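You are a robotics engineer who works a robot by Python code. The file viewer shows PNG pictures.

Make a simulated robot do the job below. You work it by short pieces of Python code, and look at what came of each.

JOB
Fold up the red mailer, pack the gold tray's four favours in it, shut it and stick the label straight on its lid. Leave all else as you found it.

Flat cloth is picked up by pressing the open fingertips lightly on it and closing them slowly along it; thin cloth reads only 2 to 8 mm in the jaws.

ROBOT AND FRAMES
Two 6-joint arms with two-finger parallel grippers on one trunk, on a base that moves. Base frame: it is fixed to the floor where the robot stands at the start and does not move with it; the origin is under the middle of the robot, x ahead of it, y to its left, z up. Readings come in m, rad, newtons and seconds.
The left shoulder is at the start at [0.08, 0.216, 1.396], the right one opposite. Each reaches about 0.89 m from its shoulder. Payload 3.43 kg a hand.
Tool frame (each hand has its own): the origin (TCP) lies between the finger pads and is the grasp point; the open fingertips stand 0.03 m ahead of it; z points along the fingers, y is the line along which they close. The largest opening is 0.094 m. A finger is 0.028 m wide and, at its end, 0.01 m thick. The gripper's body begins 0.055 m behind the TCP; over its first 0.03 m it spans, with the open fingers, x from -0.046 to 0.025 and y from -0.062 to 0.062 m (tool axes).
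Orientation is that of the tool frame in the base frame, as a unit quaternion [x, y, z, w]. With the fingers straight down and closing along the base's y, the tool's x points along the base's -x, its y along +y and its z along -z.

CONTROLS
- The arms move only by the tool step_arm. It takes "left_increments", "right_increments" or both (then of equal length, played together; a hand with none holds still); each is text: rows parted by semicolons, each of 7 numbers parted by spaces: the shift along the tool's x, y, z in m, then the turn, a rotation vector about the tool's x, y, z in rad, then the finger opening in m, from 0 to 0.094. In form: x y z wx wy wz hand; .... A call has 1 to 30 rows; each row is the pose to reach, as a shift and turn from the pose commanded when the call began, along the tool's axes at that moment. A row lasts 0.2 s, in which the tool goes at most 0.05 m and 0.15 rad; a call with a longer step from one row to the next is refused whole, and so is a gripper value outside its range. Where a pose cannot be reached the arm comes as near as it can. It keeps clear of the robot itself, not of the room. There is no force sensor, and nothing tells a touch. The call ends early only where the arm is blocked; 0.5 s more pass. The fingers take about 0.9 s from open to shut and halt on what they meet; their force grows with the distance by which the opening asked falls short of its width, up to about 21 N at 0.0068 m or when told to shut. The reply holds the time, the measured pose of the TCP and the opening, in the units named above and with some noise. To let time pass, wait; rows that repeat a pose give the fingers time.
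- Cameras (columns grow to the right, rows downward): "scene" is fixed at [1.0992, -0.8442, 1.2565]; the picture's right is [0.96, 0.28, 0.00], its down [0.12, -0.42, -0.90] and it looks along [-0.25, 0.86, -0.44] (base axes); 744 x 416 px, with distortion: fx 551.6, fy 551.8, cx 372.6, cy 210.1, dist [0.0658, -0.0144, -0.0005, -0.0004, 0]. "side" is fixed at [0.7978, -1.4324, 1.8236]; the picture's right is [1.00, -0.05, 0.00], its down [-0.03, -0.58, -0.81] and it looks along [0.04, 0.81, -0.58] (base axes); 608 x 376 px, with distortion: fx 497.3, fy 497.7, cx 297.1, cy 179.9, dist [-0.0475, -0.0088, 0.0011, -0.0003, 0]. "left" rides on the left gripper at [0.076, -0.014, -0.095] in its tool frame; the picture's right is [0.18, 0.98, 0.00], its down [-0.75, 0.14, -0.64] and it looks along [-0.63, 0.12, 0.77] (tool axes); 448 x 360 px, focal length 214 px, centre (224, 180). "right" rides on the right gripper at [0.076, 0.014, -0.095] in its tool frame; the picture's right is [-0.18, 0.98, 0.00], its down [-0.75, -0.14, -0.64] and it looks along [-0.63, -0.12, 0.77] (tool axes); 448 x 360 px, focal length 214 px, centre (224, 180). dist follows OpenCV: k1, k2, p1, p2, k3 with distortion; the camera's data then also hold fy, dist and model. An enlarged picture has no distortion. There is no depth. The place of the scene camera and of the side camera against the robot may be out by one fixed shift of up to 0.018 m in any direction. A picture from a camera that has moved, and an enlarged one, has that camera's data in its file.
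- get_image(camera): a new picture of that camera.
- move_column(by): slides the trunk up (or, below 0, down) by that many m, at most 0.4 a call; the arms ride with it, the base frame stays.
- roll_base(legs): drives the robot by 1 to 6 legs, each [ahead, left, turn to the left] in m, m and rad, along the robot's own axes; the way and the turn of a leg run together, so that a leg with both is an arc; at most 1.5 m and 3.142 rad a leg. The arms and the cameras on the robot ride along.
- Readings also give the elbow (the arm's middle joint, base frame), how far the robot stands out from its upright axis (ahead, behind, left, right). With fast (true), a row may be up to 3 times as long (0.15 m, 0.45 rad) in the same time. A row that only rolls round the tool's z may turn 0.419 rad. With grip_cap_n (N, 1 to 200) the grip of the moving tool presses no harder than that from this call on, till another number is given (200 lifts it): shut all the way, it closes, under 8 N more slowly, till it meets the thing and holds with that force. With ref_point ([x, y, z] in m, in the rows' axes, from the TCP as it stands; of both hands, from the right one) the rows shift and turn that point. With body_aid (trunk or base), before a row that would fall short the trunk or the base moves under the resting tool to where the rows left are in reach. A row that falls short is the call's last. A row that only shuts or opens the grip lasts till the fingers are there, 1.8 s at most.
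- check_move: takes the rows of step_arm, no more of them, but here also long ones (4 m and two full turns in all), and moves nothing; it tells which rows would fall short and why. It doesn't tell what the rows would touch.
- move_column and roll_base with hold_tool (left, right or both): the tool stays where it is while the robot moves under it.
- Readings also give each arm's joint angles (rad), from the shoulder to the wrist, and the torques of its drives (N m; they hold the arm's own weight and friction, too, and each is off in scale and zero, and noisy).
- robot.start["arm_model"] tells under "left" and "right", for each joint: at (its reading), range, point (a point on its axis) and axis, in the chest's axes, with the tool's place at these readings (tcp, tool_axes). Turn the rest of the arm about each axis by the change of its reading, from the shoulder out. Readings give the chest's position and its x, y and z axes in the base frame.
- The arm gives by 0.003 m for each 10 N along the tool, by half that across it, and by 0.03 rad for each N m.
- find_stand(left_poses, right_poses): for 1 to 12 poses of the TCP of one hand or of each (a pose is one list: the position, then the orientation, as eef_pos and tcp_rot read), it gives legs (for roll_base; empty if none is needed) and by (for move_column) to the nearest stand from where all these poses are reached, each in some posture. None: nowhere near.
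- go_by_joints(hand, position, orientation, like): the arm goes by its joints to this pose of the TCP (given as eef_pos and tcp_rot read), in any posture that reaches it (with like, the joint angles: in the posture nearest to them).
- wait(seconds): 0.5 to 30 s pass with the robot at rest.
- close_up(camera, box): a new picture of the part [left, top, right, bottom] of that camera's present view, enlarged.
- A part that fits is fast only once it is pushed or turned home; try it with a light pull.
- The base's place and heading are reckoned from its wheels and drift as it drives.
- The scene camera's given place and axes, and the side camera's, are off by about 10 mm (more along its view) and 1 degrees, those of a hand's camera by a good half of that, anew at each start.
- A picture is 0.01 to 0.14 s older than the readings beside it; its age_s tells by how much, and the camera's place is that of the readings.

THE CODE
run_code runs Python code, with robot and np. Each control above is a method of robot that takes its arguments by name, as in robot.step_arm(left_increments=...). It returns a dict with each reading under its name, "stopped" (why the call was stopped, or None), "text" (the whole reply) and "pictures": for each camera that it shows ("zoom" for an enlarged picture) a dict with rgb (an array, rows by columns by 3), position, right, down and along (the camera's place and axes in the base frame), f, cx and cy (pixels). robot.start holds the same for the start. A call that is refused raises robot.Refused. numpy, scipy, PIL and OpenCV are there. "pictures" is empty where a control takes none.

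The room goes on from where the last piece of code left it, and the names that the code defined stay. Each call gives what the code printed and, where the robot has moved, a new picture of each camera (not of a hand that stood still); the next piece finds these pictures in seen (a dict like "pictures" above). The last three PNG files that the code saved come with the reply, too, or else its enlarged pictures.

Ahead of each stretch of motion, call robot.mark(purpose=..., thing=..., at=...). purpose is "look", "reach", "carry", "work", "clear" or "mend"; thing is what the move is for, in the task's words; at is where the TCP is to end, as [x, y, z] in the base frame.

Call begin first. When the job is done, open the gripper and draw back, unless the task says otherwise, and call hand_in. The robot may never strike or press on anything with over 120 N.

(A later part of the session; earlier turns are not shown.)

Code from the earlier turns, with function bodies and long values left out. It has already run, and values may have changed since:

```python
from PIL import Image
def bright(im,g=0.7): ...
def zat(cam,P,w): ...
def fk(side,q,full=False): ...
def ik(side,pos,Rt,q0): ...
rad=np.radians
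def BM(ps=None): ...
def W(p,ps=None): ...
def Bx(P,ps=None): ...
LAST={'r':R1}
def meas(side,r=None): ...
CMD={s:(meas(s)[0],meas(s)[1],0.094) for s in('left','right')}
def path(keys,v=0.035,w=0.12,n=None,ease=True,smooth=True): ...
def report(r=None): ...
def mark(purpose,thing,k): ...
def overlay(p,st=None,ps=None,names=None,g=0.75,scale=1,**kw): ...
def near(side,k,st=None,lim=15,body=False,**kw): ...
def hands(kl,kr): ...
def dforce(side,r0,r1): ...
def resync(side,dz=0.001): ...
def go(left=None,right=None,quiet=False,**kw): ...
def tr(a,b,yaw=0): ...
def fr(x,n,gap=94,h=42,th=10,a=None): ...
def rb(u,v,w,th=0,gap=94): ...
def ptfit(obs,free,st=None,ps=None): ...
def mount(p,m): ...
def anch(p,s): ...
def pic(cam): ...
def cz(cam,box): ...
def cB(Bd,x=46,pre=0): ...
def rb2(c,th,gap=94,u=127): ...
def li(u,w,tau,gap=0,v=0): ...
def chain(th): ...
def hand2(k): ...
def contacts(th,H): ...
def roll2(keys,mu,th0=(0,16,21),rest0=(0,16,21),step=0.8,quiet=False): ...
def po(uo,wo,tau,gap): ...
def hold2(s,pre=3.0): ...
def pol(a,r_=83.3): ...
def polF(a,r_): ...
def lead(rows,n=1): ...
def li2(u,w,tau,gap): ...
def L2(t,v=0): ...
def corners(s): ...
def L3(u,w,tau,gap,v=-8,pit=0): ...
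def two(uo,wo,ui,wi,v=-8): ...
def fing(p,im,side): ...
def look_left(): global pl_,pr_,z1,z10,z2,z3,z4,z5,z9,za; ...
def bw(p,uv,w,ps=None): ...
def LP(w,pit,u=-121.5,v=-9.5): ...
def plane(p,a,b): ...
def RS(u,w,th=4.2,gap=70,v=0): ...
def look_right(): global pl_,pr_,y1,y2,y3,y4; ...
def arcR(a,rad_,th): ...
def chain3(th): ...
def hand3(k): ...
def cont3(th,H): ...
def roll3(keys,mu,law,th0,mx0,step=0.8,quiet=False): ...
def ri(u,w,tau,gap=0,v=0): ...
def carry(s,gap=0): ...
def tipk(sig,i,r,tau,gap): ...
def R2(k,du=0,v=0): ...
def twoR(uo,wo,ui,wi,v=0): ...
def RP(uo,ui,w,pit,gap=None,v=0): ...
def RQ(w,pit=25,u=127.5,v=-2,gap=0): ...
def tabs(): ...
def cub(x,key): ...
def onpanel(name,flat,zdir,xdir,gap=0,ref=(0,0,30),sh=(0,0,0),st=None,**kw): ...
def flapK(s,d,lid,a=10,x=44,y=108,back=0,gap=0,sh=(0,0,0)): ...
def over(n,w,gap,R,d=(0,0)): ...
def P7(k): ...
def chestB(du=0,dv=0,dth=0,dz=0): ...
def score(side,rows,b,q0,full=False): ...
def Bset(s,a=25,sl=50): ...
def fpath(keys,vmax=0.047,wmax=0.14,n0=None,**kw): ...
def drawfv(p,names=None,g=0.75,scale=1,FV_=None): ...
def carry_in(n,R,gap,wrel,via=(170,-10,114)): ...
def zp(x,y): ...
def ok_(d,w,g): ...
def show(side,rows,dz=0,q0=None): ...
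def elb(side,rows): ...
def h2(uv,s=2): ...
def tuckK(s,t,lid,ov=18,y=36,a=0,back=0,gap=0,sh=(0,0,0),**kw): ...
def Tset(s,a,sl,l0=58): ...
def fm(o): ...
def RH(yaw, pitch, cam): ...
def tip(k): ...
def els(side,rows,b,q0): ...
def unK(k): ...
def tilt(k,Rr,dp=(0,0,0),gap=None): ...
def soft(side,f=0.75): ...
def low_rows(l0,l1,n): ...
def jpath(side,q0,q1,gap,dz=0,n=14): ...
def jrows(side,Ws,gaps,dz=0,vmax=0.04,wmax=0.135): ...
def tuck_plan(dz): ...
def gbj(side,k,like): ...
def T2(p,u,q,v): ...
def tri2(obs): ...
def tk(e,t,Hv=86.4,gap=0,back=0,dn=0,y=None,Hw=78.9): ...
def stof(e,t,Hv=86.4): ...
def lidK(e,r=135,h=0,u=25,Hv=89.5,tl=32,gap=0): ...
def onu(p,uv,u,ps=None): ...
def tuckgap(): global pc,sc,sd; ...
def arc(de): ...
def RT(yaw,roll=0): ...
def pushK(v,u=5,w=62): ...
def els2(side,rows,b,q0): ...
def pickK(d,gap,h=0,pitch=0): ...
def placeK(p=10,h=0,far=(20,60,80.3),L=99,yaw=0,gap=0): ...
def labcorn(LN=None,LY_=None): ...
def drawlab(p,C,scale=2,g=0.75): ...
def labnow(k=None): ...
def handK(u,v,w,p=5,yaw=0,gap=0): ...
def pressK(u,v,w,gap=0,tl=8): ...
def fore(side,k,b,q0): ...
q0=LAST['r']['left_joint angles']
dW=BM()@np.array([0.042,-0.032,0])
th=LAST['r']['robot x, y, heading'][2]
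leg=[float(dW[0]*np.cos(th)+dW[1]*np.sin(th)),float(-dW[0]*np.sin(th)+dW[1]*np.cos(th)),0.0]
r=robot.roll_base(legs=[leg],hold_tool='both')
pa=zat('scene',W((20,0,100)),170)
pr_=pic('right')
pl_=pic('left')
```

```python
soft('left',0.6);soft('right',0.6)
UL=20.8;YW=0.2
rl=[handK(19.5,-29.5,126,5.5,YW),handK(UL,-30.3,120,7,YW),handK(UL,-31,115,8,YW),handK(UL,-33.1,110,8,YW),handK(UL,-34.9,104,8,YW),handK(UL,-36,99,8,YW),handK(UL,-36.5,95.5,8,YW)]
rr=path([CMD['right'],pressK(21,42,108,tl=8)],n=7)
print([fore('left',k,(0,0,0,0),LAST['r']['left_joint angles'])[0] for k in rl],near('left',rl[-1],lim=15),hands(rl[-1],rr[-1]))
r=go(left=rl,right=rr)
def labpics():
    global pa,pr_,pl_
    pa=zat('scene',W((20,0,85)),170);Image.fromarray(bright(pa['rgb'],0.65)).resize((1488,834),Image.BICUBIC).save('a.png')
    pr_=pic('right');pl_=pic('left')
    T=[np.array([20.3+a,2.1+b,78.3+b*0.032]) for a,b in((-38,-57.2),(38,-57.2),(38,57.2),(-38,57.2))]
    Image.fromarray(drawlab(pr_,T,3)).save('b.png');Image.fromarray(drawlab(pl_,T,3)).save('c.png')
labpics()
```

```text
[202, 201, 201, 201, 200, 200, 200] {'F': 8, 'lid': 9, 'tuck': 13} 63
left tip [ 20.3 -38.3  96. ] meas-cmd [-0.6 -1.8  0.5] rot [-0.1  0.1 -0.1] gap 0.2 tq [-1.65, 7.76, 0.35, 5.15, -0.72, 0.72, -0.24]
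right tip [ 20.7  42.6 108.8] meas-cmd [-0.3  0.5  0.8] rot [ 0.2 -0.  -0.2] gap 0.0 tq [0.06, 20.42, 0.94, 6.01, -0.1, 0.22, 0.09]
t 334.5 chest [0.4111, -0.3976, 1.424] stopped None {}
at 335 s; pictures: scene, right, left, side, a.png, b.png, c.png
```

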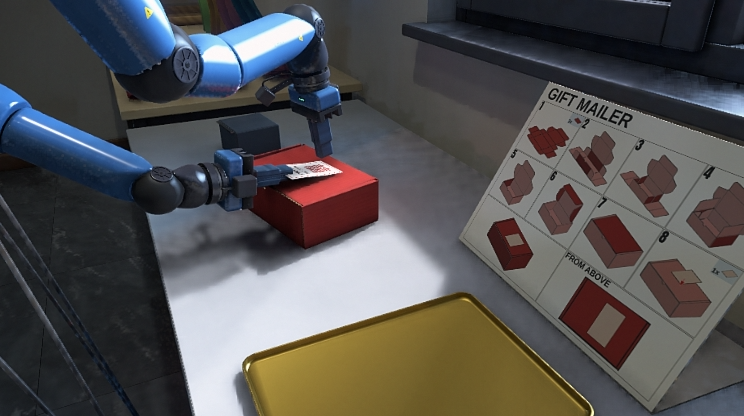

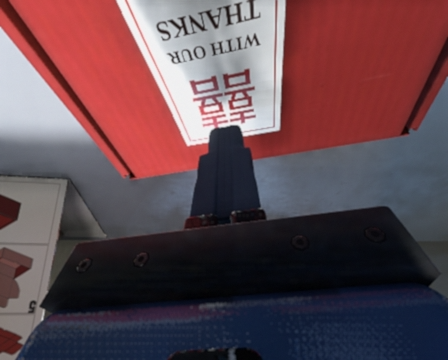

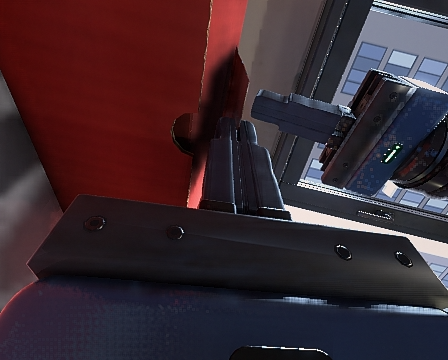

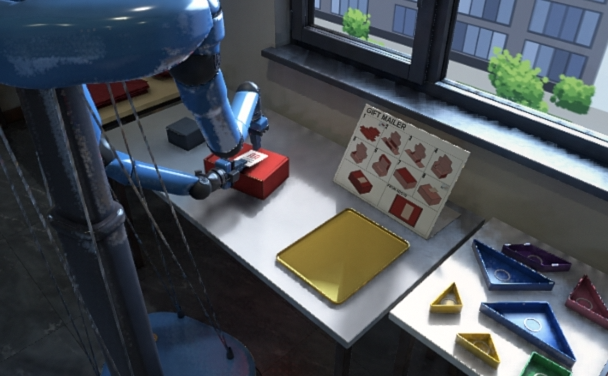

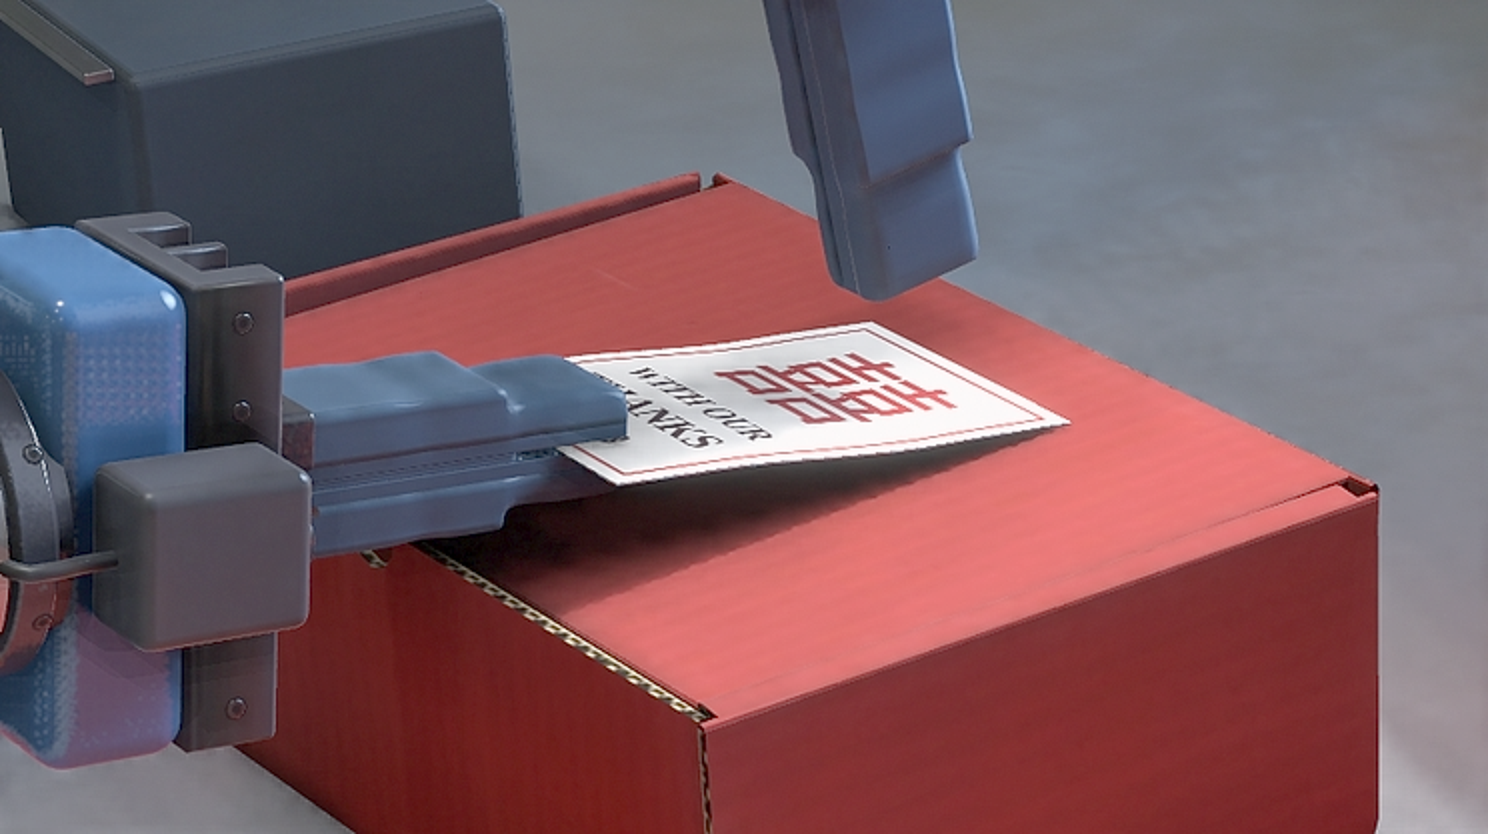

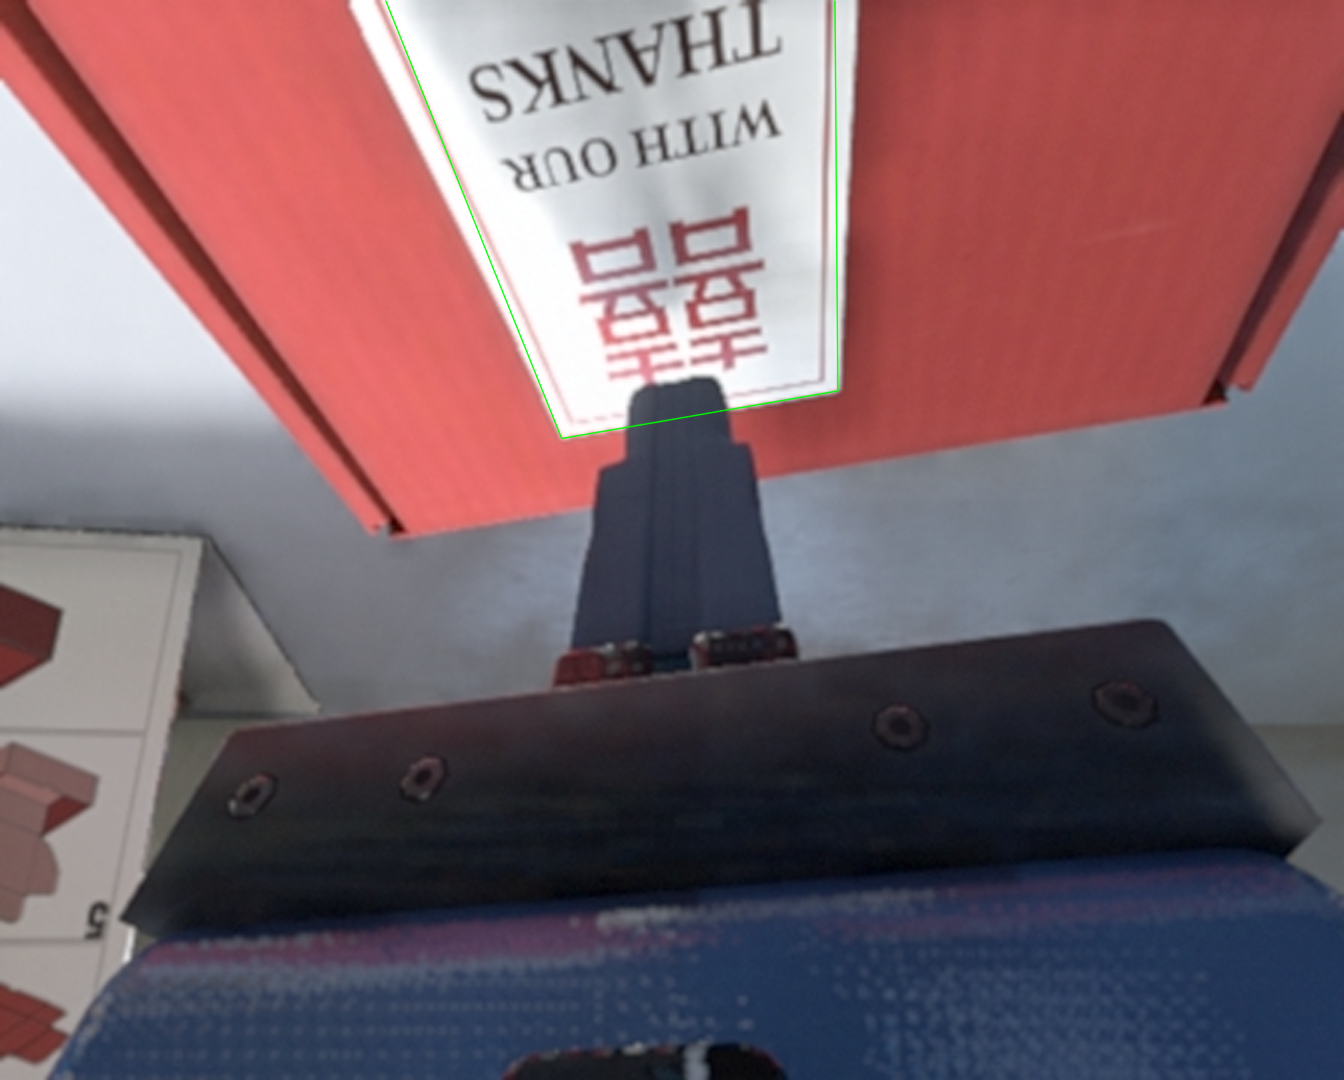

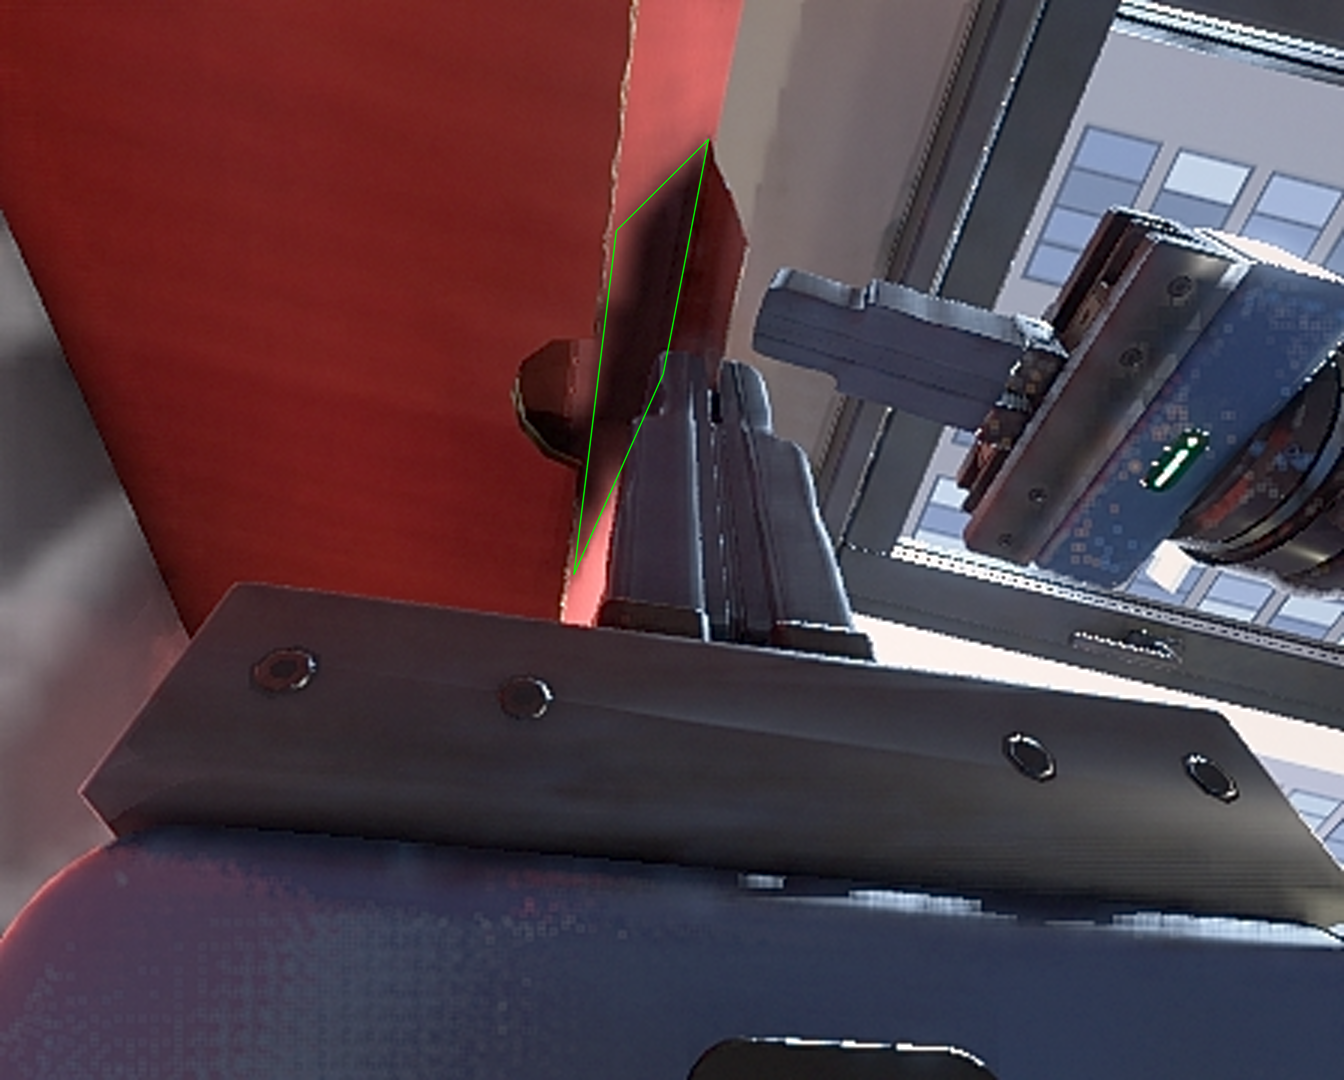

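```python
rF=LAST['r']
rr=[pressK(20.8,41.5,w,tl=t) for w,t in((98,5),(89,3),(84.5,2),(82,2),(80,2),(78.5,2))]
rl=[handK(UL,-36.5,95.5,8,YW),handK(UL,-36,95,8,YW),handK(UL,-35.3,94.3,8,YW),handK(UL,-35,94,8,YW)]
mark('work','label',rr[-1])
r=go(left=rl,right=rr)
print(dforce('right',rF,r))
labpics()
```

```text
left tip [ 20.  -36.3  93.9] meas-cmd [-0.8 -1.3 -0.1] rot [-0.1  0.1 -0.1] gap 0.2 tq [-1.29, 8.42, 0.44, 4.39, -0.8, 0.59, -0.19]
right tip [20.9 42.3 80.4] meas-cmd [0.1 0.9 1.9] rot [-0.3  0.1 -0.3] gap 0.0 tq [0.14, 20.84, 1.02, 4.9, 0.02, 0.58, 0.05]
t 335.9 chest [0.4105, -0.3969, 1.4244] stopped None {}
[-0.8  1.6 -3.3]
at 336 s; pictures: scene, right, side, a.png, b.png, c.png
```

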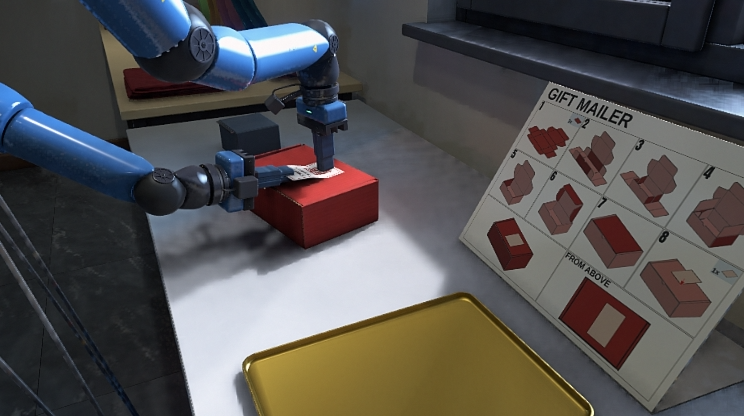

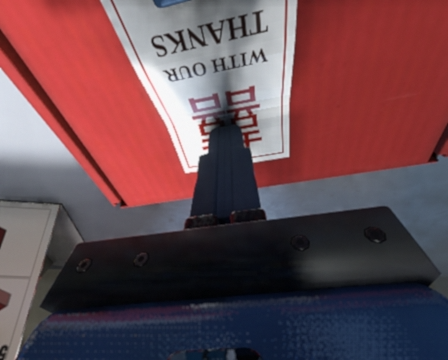

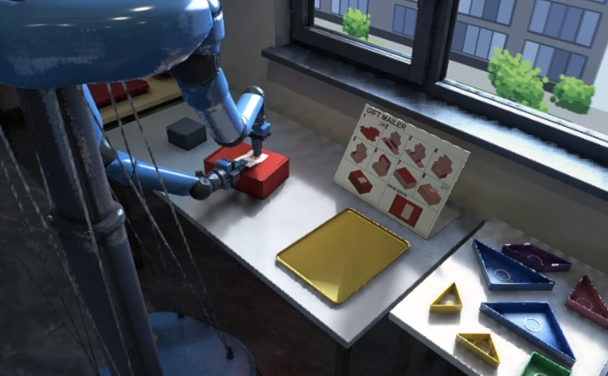

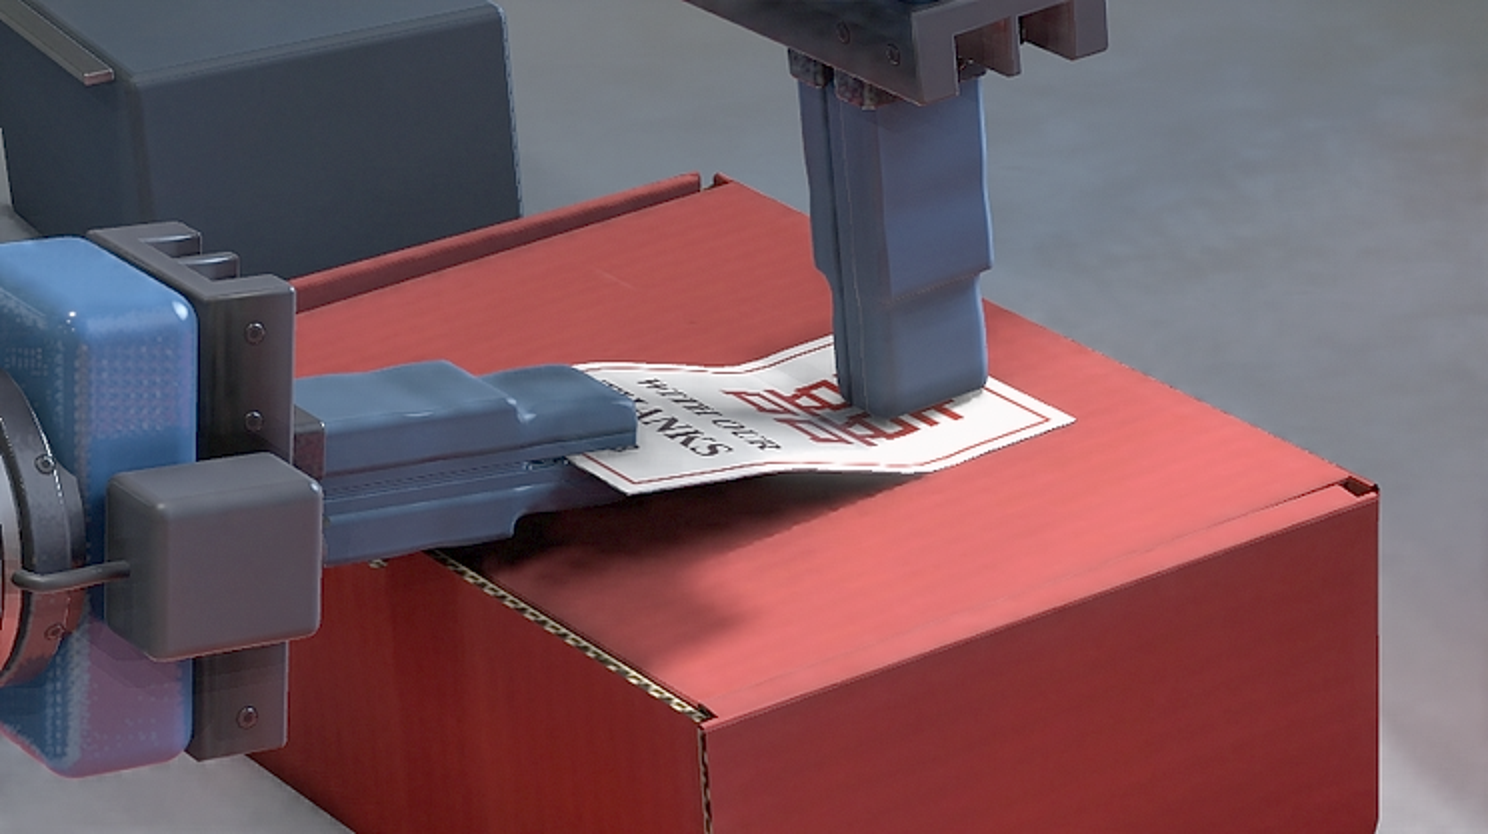

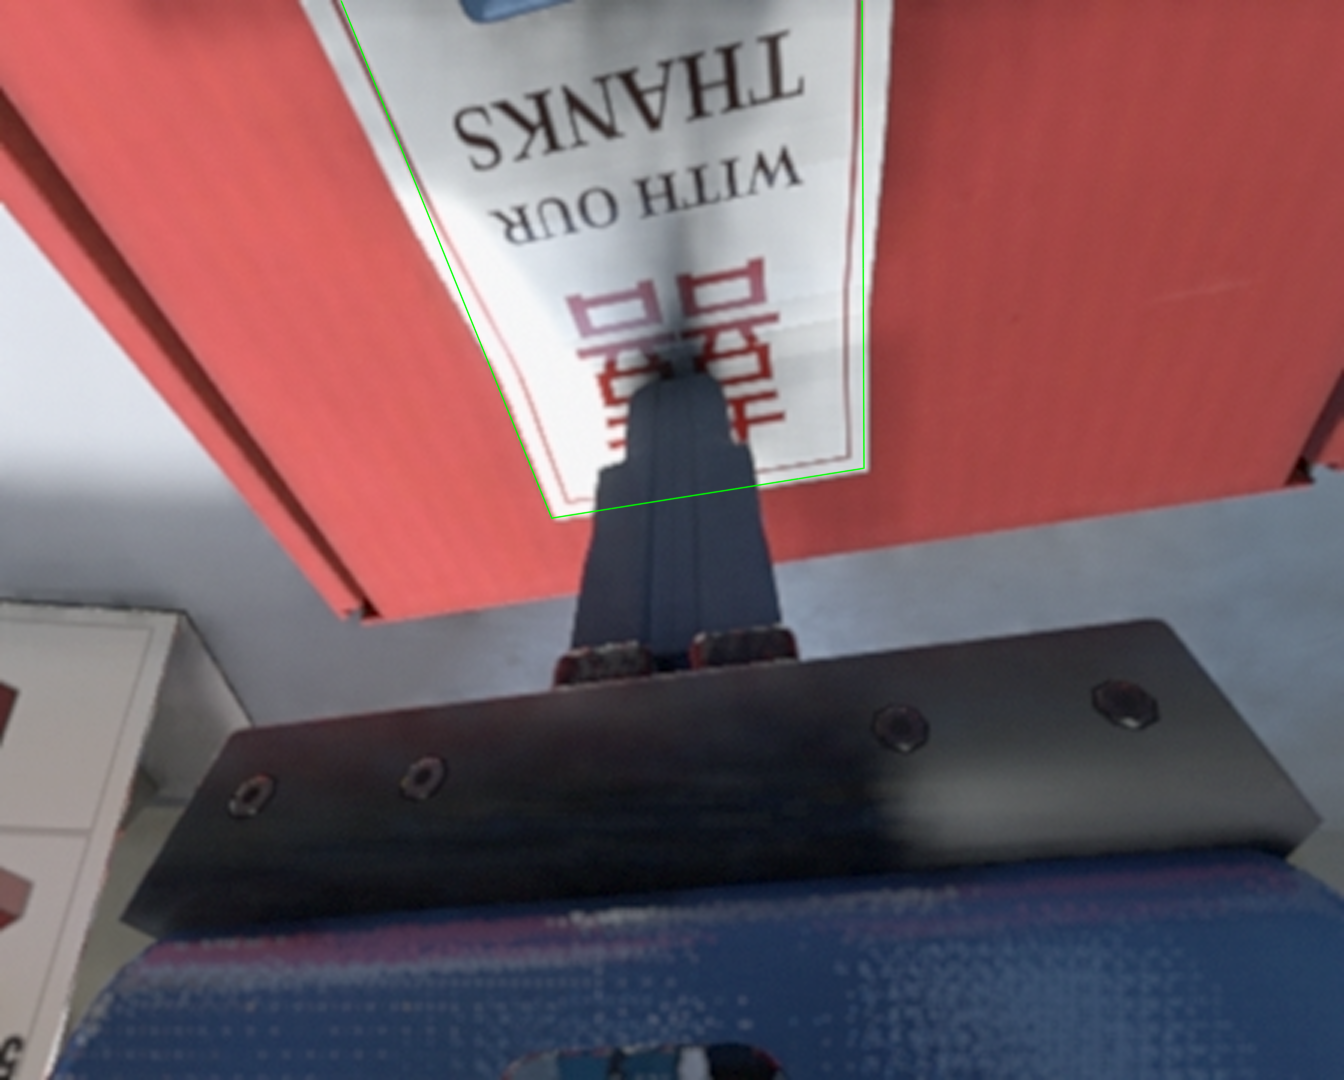

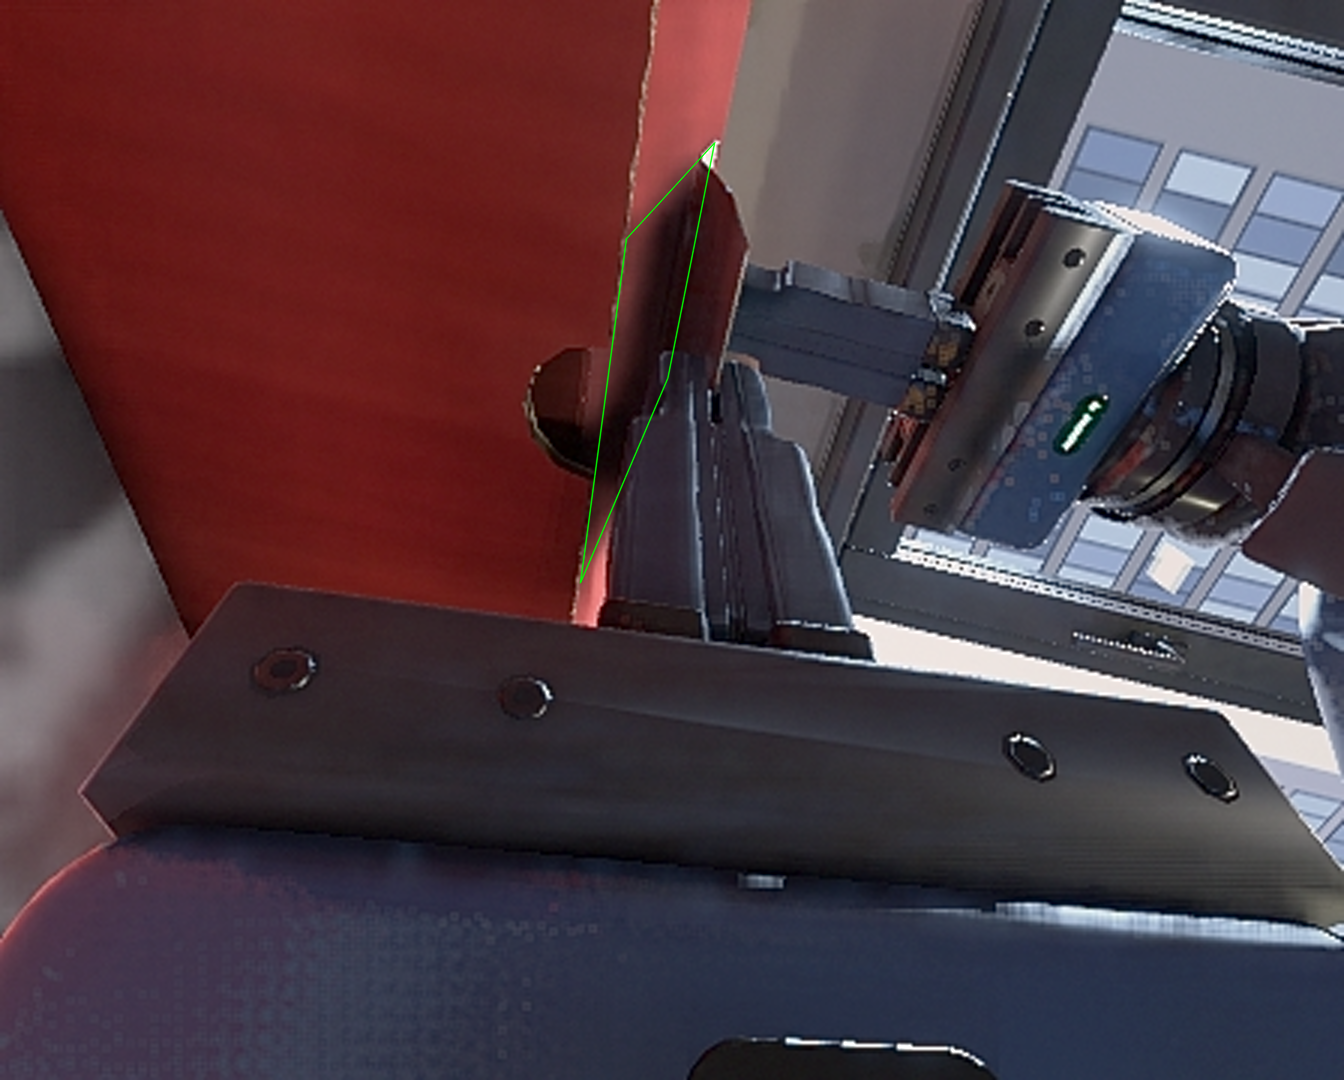

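```python
q0=LAST['r']['left_joint angles']
o1=handK(UL,-35,94.6,8,YW,gap=5.5)
back=[handK(UL,-35-d*np.cos(rad(8)),94.6+d*np.sin(rad(8)),8,YW,gap=5.5) for d in(8,19,32)]
kl=[back[-1],handK(-15,-76,108,6,0,12),handK(-95,-72,128,2,0,30),handK(-170,-60,142,0,0,45)]
rl=fpath(kl,vmax=0.04)
print([fore('left',k,(0,0,0,0),q0)[0] for k in back+rl],fm(score('left',back+rl,(0,0,0,0),q0)),[near('left',k,lim=12) for k in [o1]+back+rl],[hands(k,CMD['right']) for k in rl])
mark('clear','label',rl[-1])
go(left=[o1],right=[pressK(20.8,41.5,76.8,tl=2)],quiet=True)
r=go(left=back+rl)
print(dforce('right',rF,r))
labpics()
```

```text
[198, 195, 191, 196, 205, 217, 227, 230, 228] {'e': 0.0, 'm': 0.31, 'el': 213.0, 'wr': 245.0, 's6': 0.44, 'dq': 0.27} [{'F': 5, 'lid': 6, 'tuck': 10}, {'F': 5, 'lid': 7, 'tuck': 10}, {'F': 5, 'lid': 9}, {'F': 9, 'lid': 11}, {'F': 12}, {}, {}, {}, {}, {}] [72, 61, 64, 89, 118, 142]
left tip [-169.7  -62.   142.9] meas-cmd [ 0.2 -2.   1. ] rot [-0.2 -0.1 -0.1] gap 44.6 tq [-1.56, 2.52, 0.52, 5.08, -0.1, 1.39, -0.3]
right tip [20.9 42.6 80.3] meas-cmd [0.1 1.2 3.5] rot [-0.3  0.  -0.4] gap 0.0 tq [0.06, 19.72, 0.9, 4.75, 0.1, 0.62, 0.11]
t 339.0 chest [0.4103, -0.3973, 1.4243] stopped None {}
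[-1.1  1.6 -4.6]
at 339 s; pictures: scene, left, side, a.png, b.png, c.png
```

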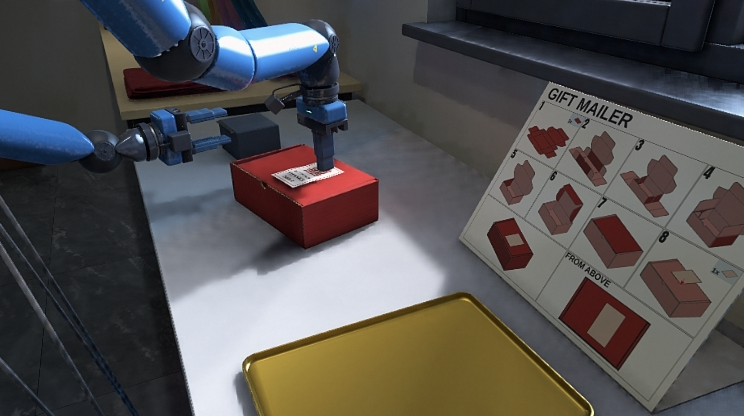

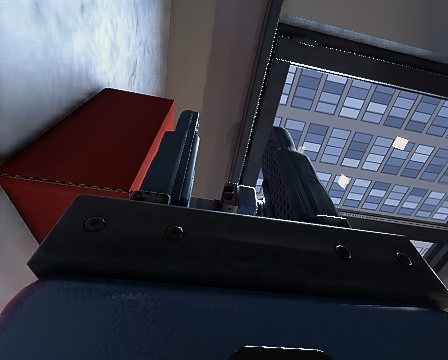

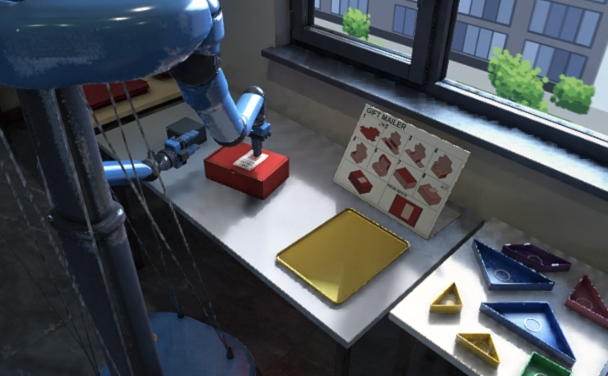

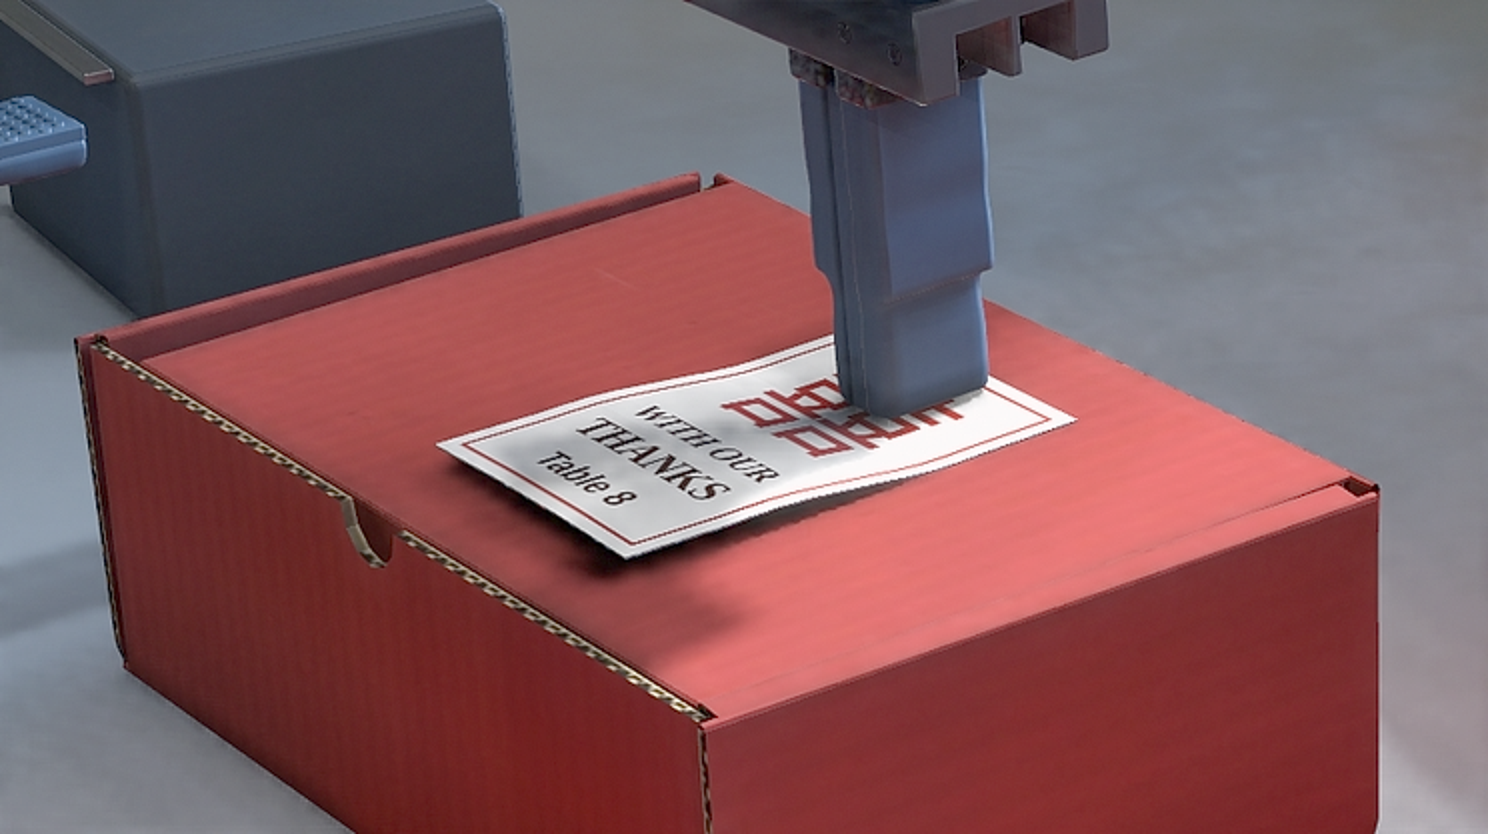

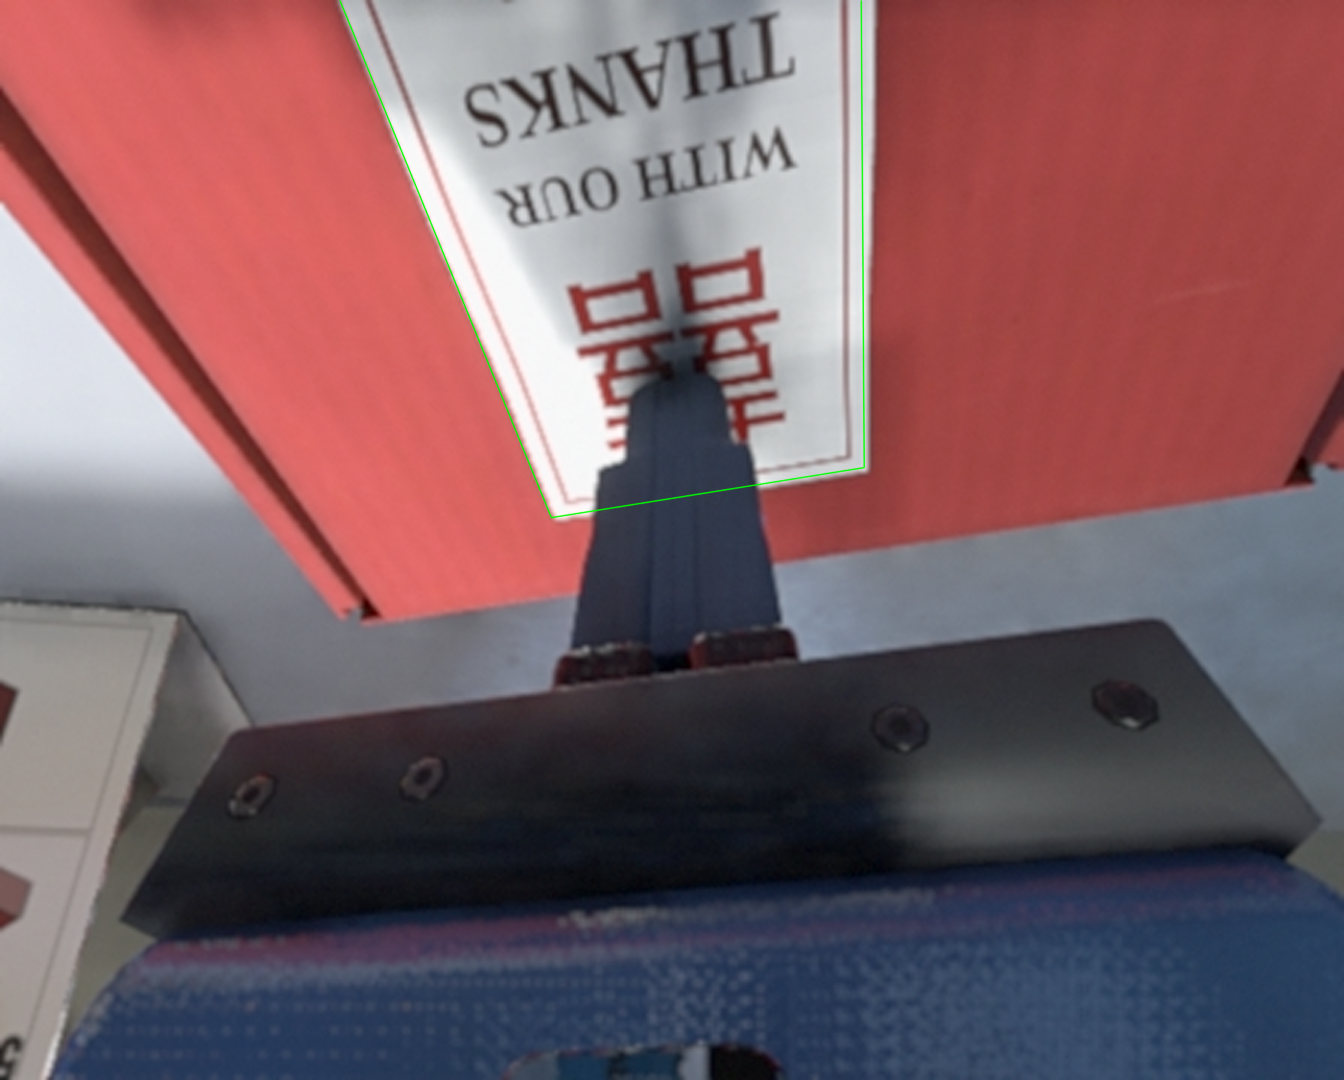

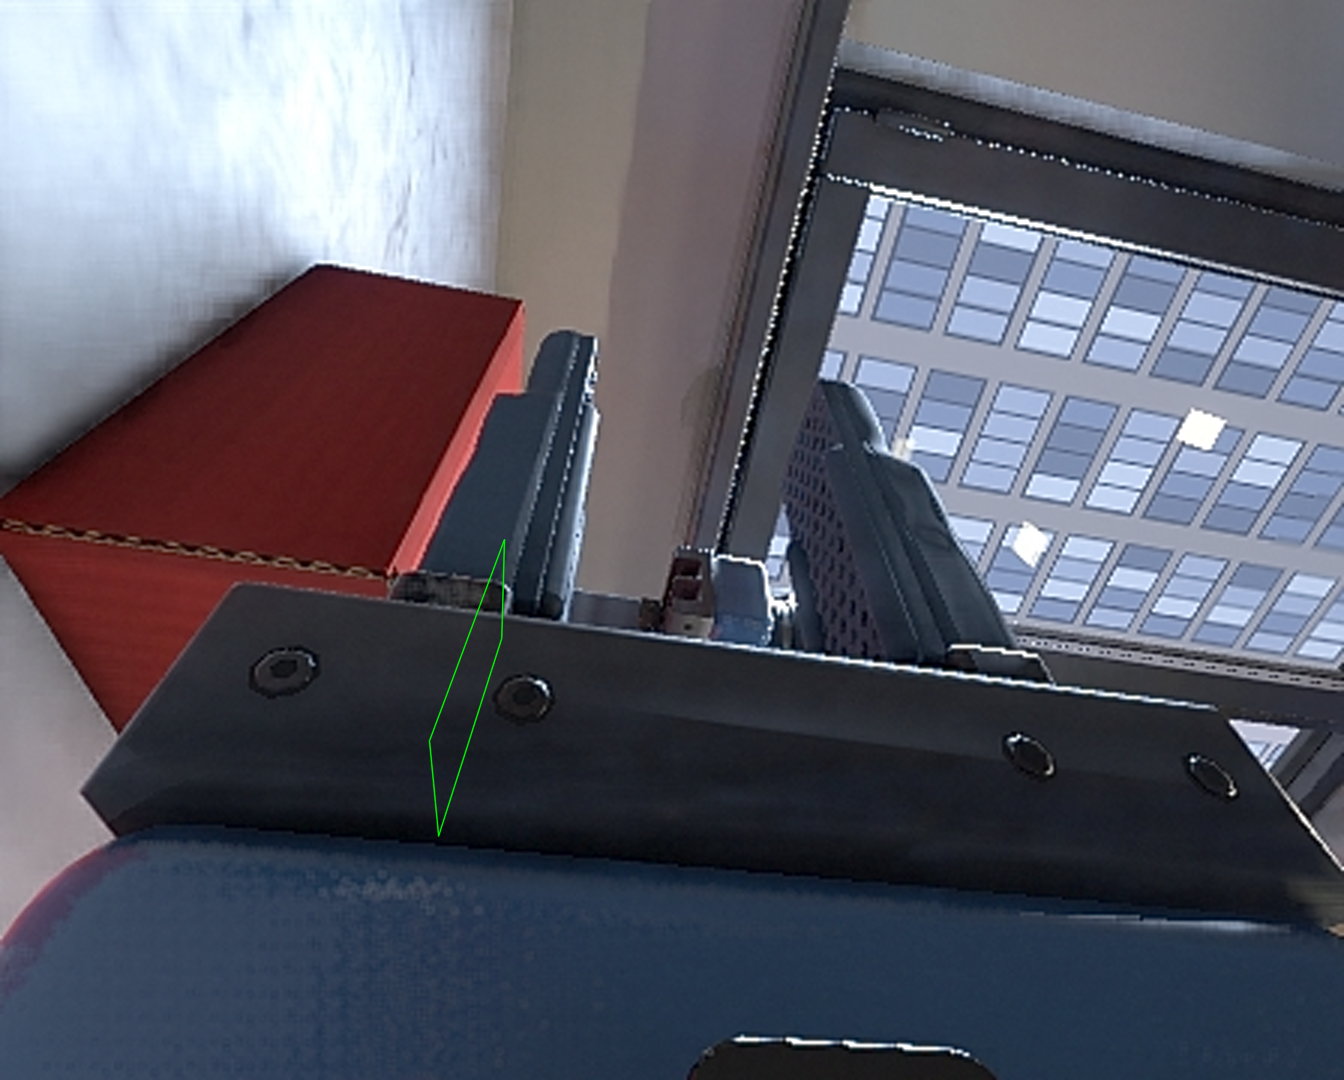

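```python
mark('work','label',pressK(20.5,2,75,tl=2))
rr=[pressK(20.8,41,84,tl=2),pressK(20.6,28,92,tl=2),pressK(20.5,6,91,tl=2),pressK(20.5,2,84,tl=2),pressK(20.5,2,80,tl=2),pressK(20.5,2,77,tl=2),pressK(20.5,2,74.8,tl=2)]
r=go(right=rr);print(dforce('right',rF,r))
pa=zat('scene',W((20,0,85)),150);Image.fromarray(bright(pa['rgb'],0.65)).resize((1488,834),Image.BICUBIC).save('a.png')
mark('work','label',pressK(20.5,-36,73.6,tl=2))
rr=[pressK(20.5,1.5,83,tl=2),pressK(20.5,-11,90,tl=2),pressK(20.5,-32,89,tl=2),pressK(20.5,-36,82.5,tl=2),pressK(20.5,-36,78.8,tl=2),pressK(20.5,-36,75.8,tl=2),pressK(20.5,-36,73.5,tl=2)]
r=go(right=rr);print(dforce('right',rF,r))
pa=zat('scene',W((20,0,85)),150);Image.fromarray(bright(pa['rgb'],0.65)).resize((1488,834),Image.BICUBIC).save('b.png')
pr_=pic('right');T=[np.array([20.3+a,2.1+b,78.3+b*0.032]) for a,b in((-38,-57.2),(38,-57.2),(38,57.2),(-38,57.2))];Image.fromarray(drawlab(pr_,T,3)).save('c.png')
```

```text
left tip [-170.   -62.5  143. ] meas-cmd [-0.  -2.5  1.1] rot [-0.2 -0.  -0.1] gap 44.6 tq [-1.14, 3.12, 0.23, 5.24, -0.15, 1.37, -0.27]
right tip [20.3  2.3 80. ] meas-cmd [-0.1  0.4  5.2] rot [-0.1  0.2 -0.3] gap 0.0 tq [0.16, 15.34, 0.96, 3.89, 0.0, 0.09, 0.07]
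t 340.6 chest [0.4101, -0.3971, 1.4244] stopped None {}
[ 0.2 -0.6 -7.4]
left tip [-170.   -61.9  142.4] meas-cmd [ 0.  -1.9  0.5] rot [-0.2  0.  -0.1] gap 44.6 tq [-1.27, 2.97, 0.19, 5.25, -0.14, 1.34, -0.24]
right tip [ 21.3 -35.1  77.1] meas-cmd [0.9 1.  3.6] rot [-0.3  0.1 -0.3] gap 0.0 tq [-0.23, 13.96, 0.85, 4.2, 0.15, 0.37, 0.1]
t 342.3 chest [0.4103, -0.3974, 1.4244] stopped None {}
[-0.7 -0.3 -8.7]
at 342 s; pictures: scene, right, side, a.png, b.png, c.png
```

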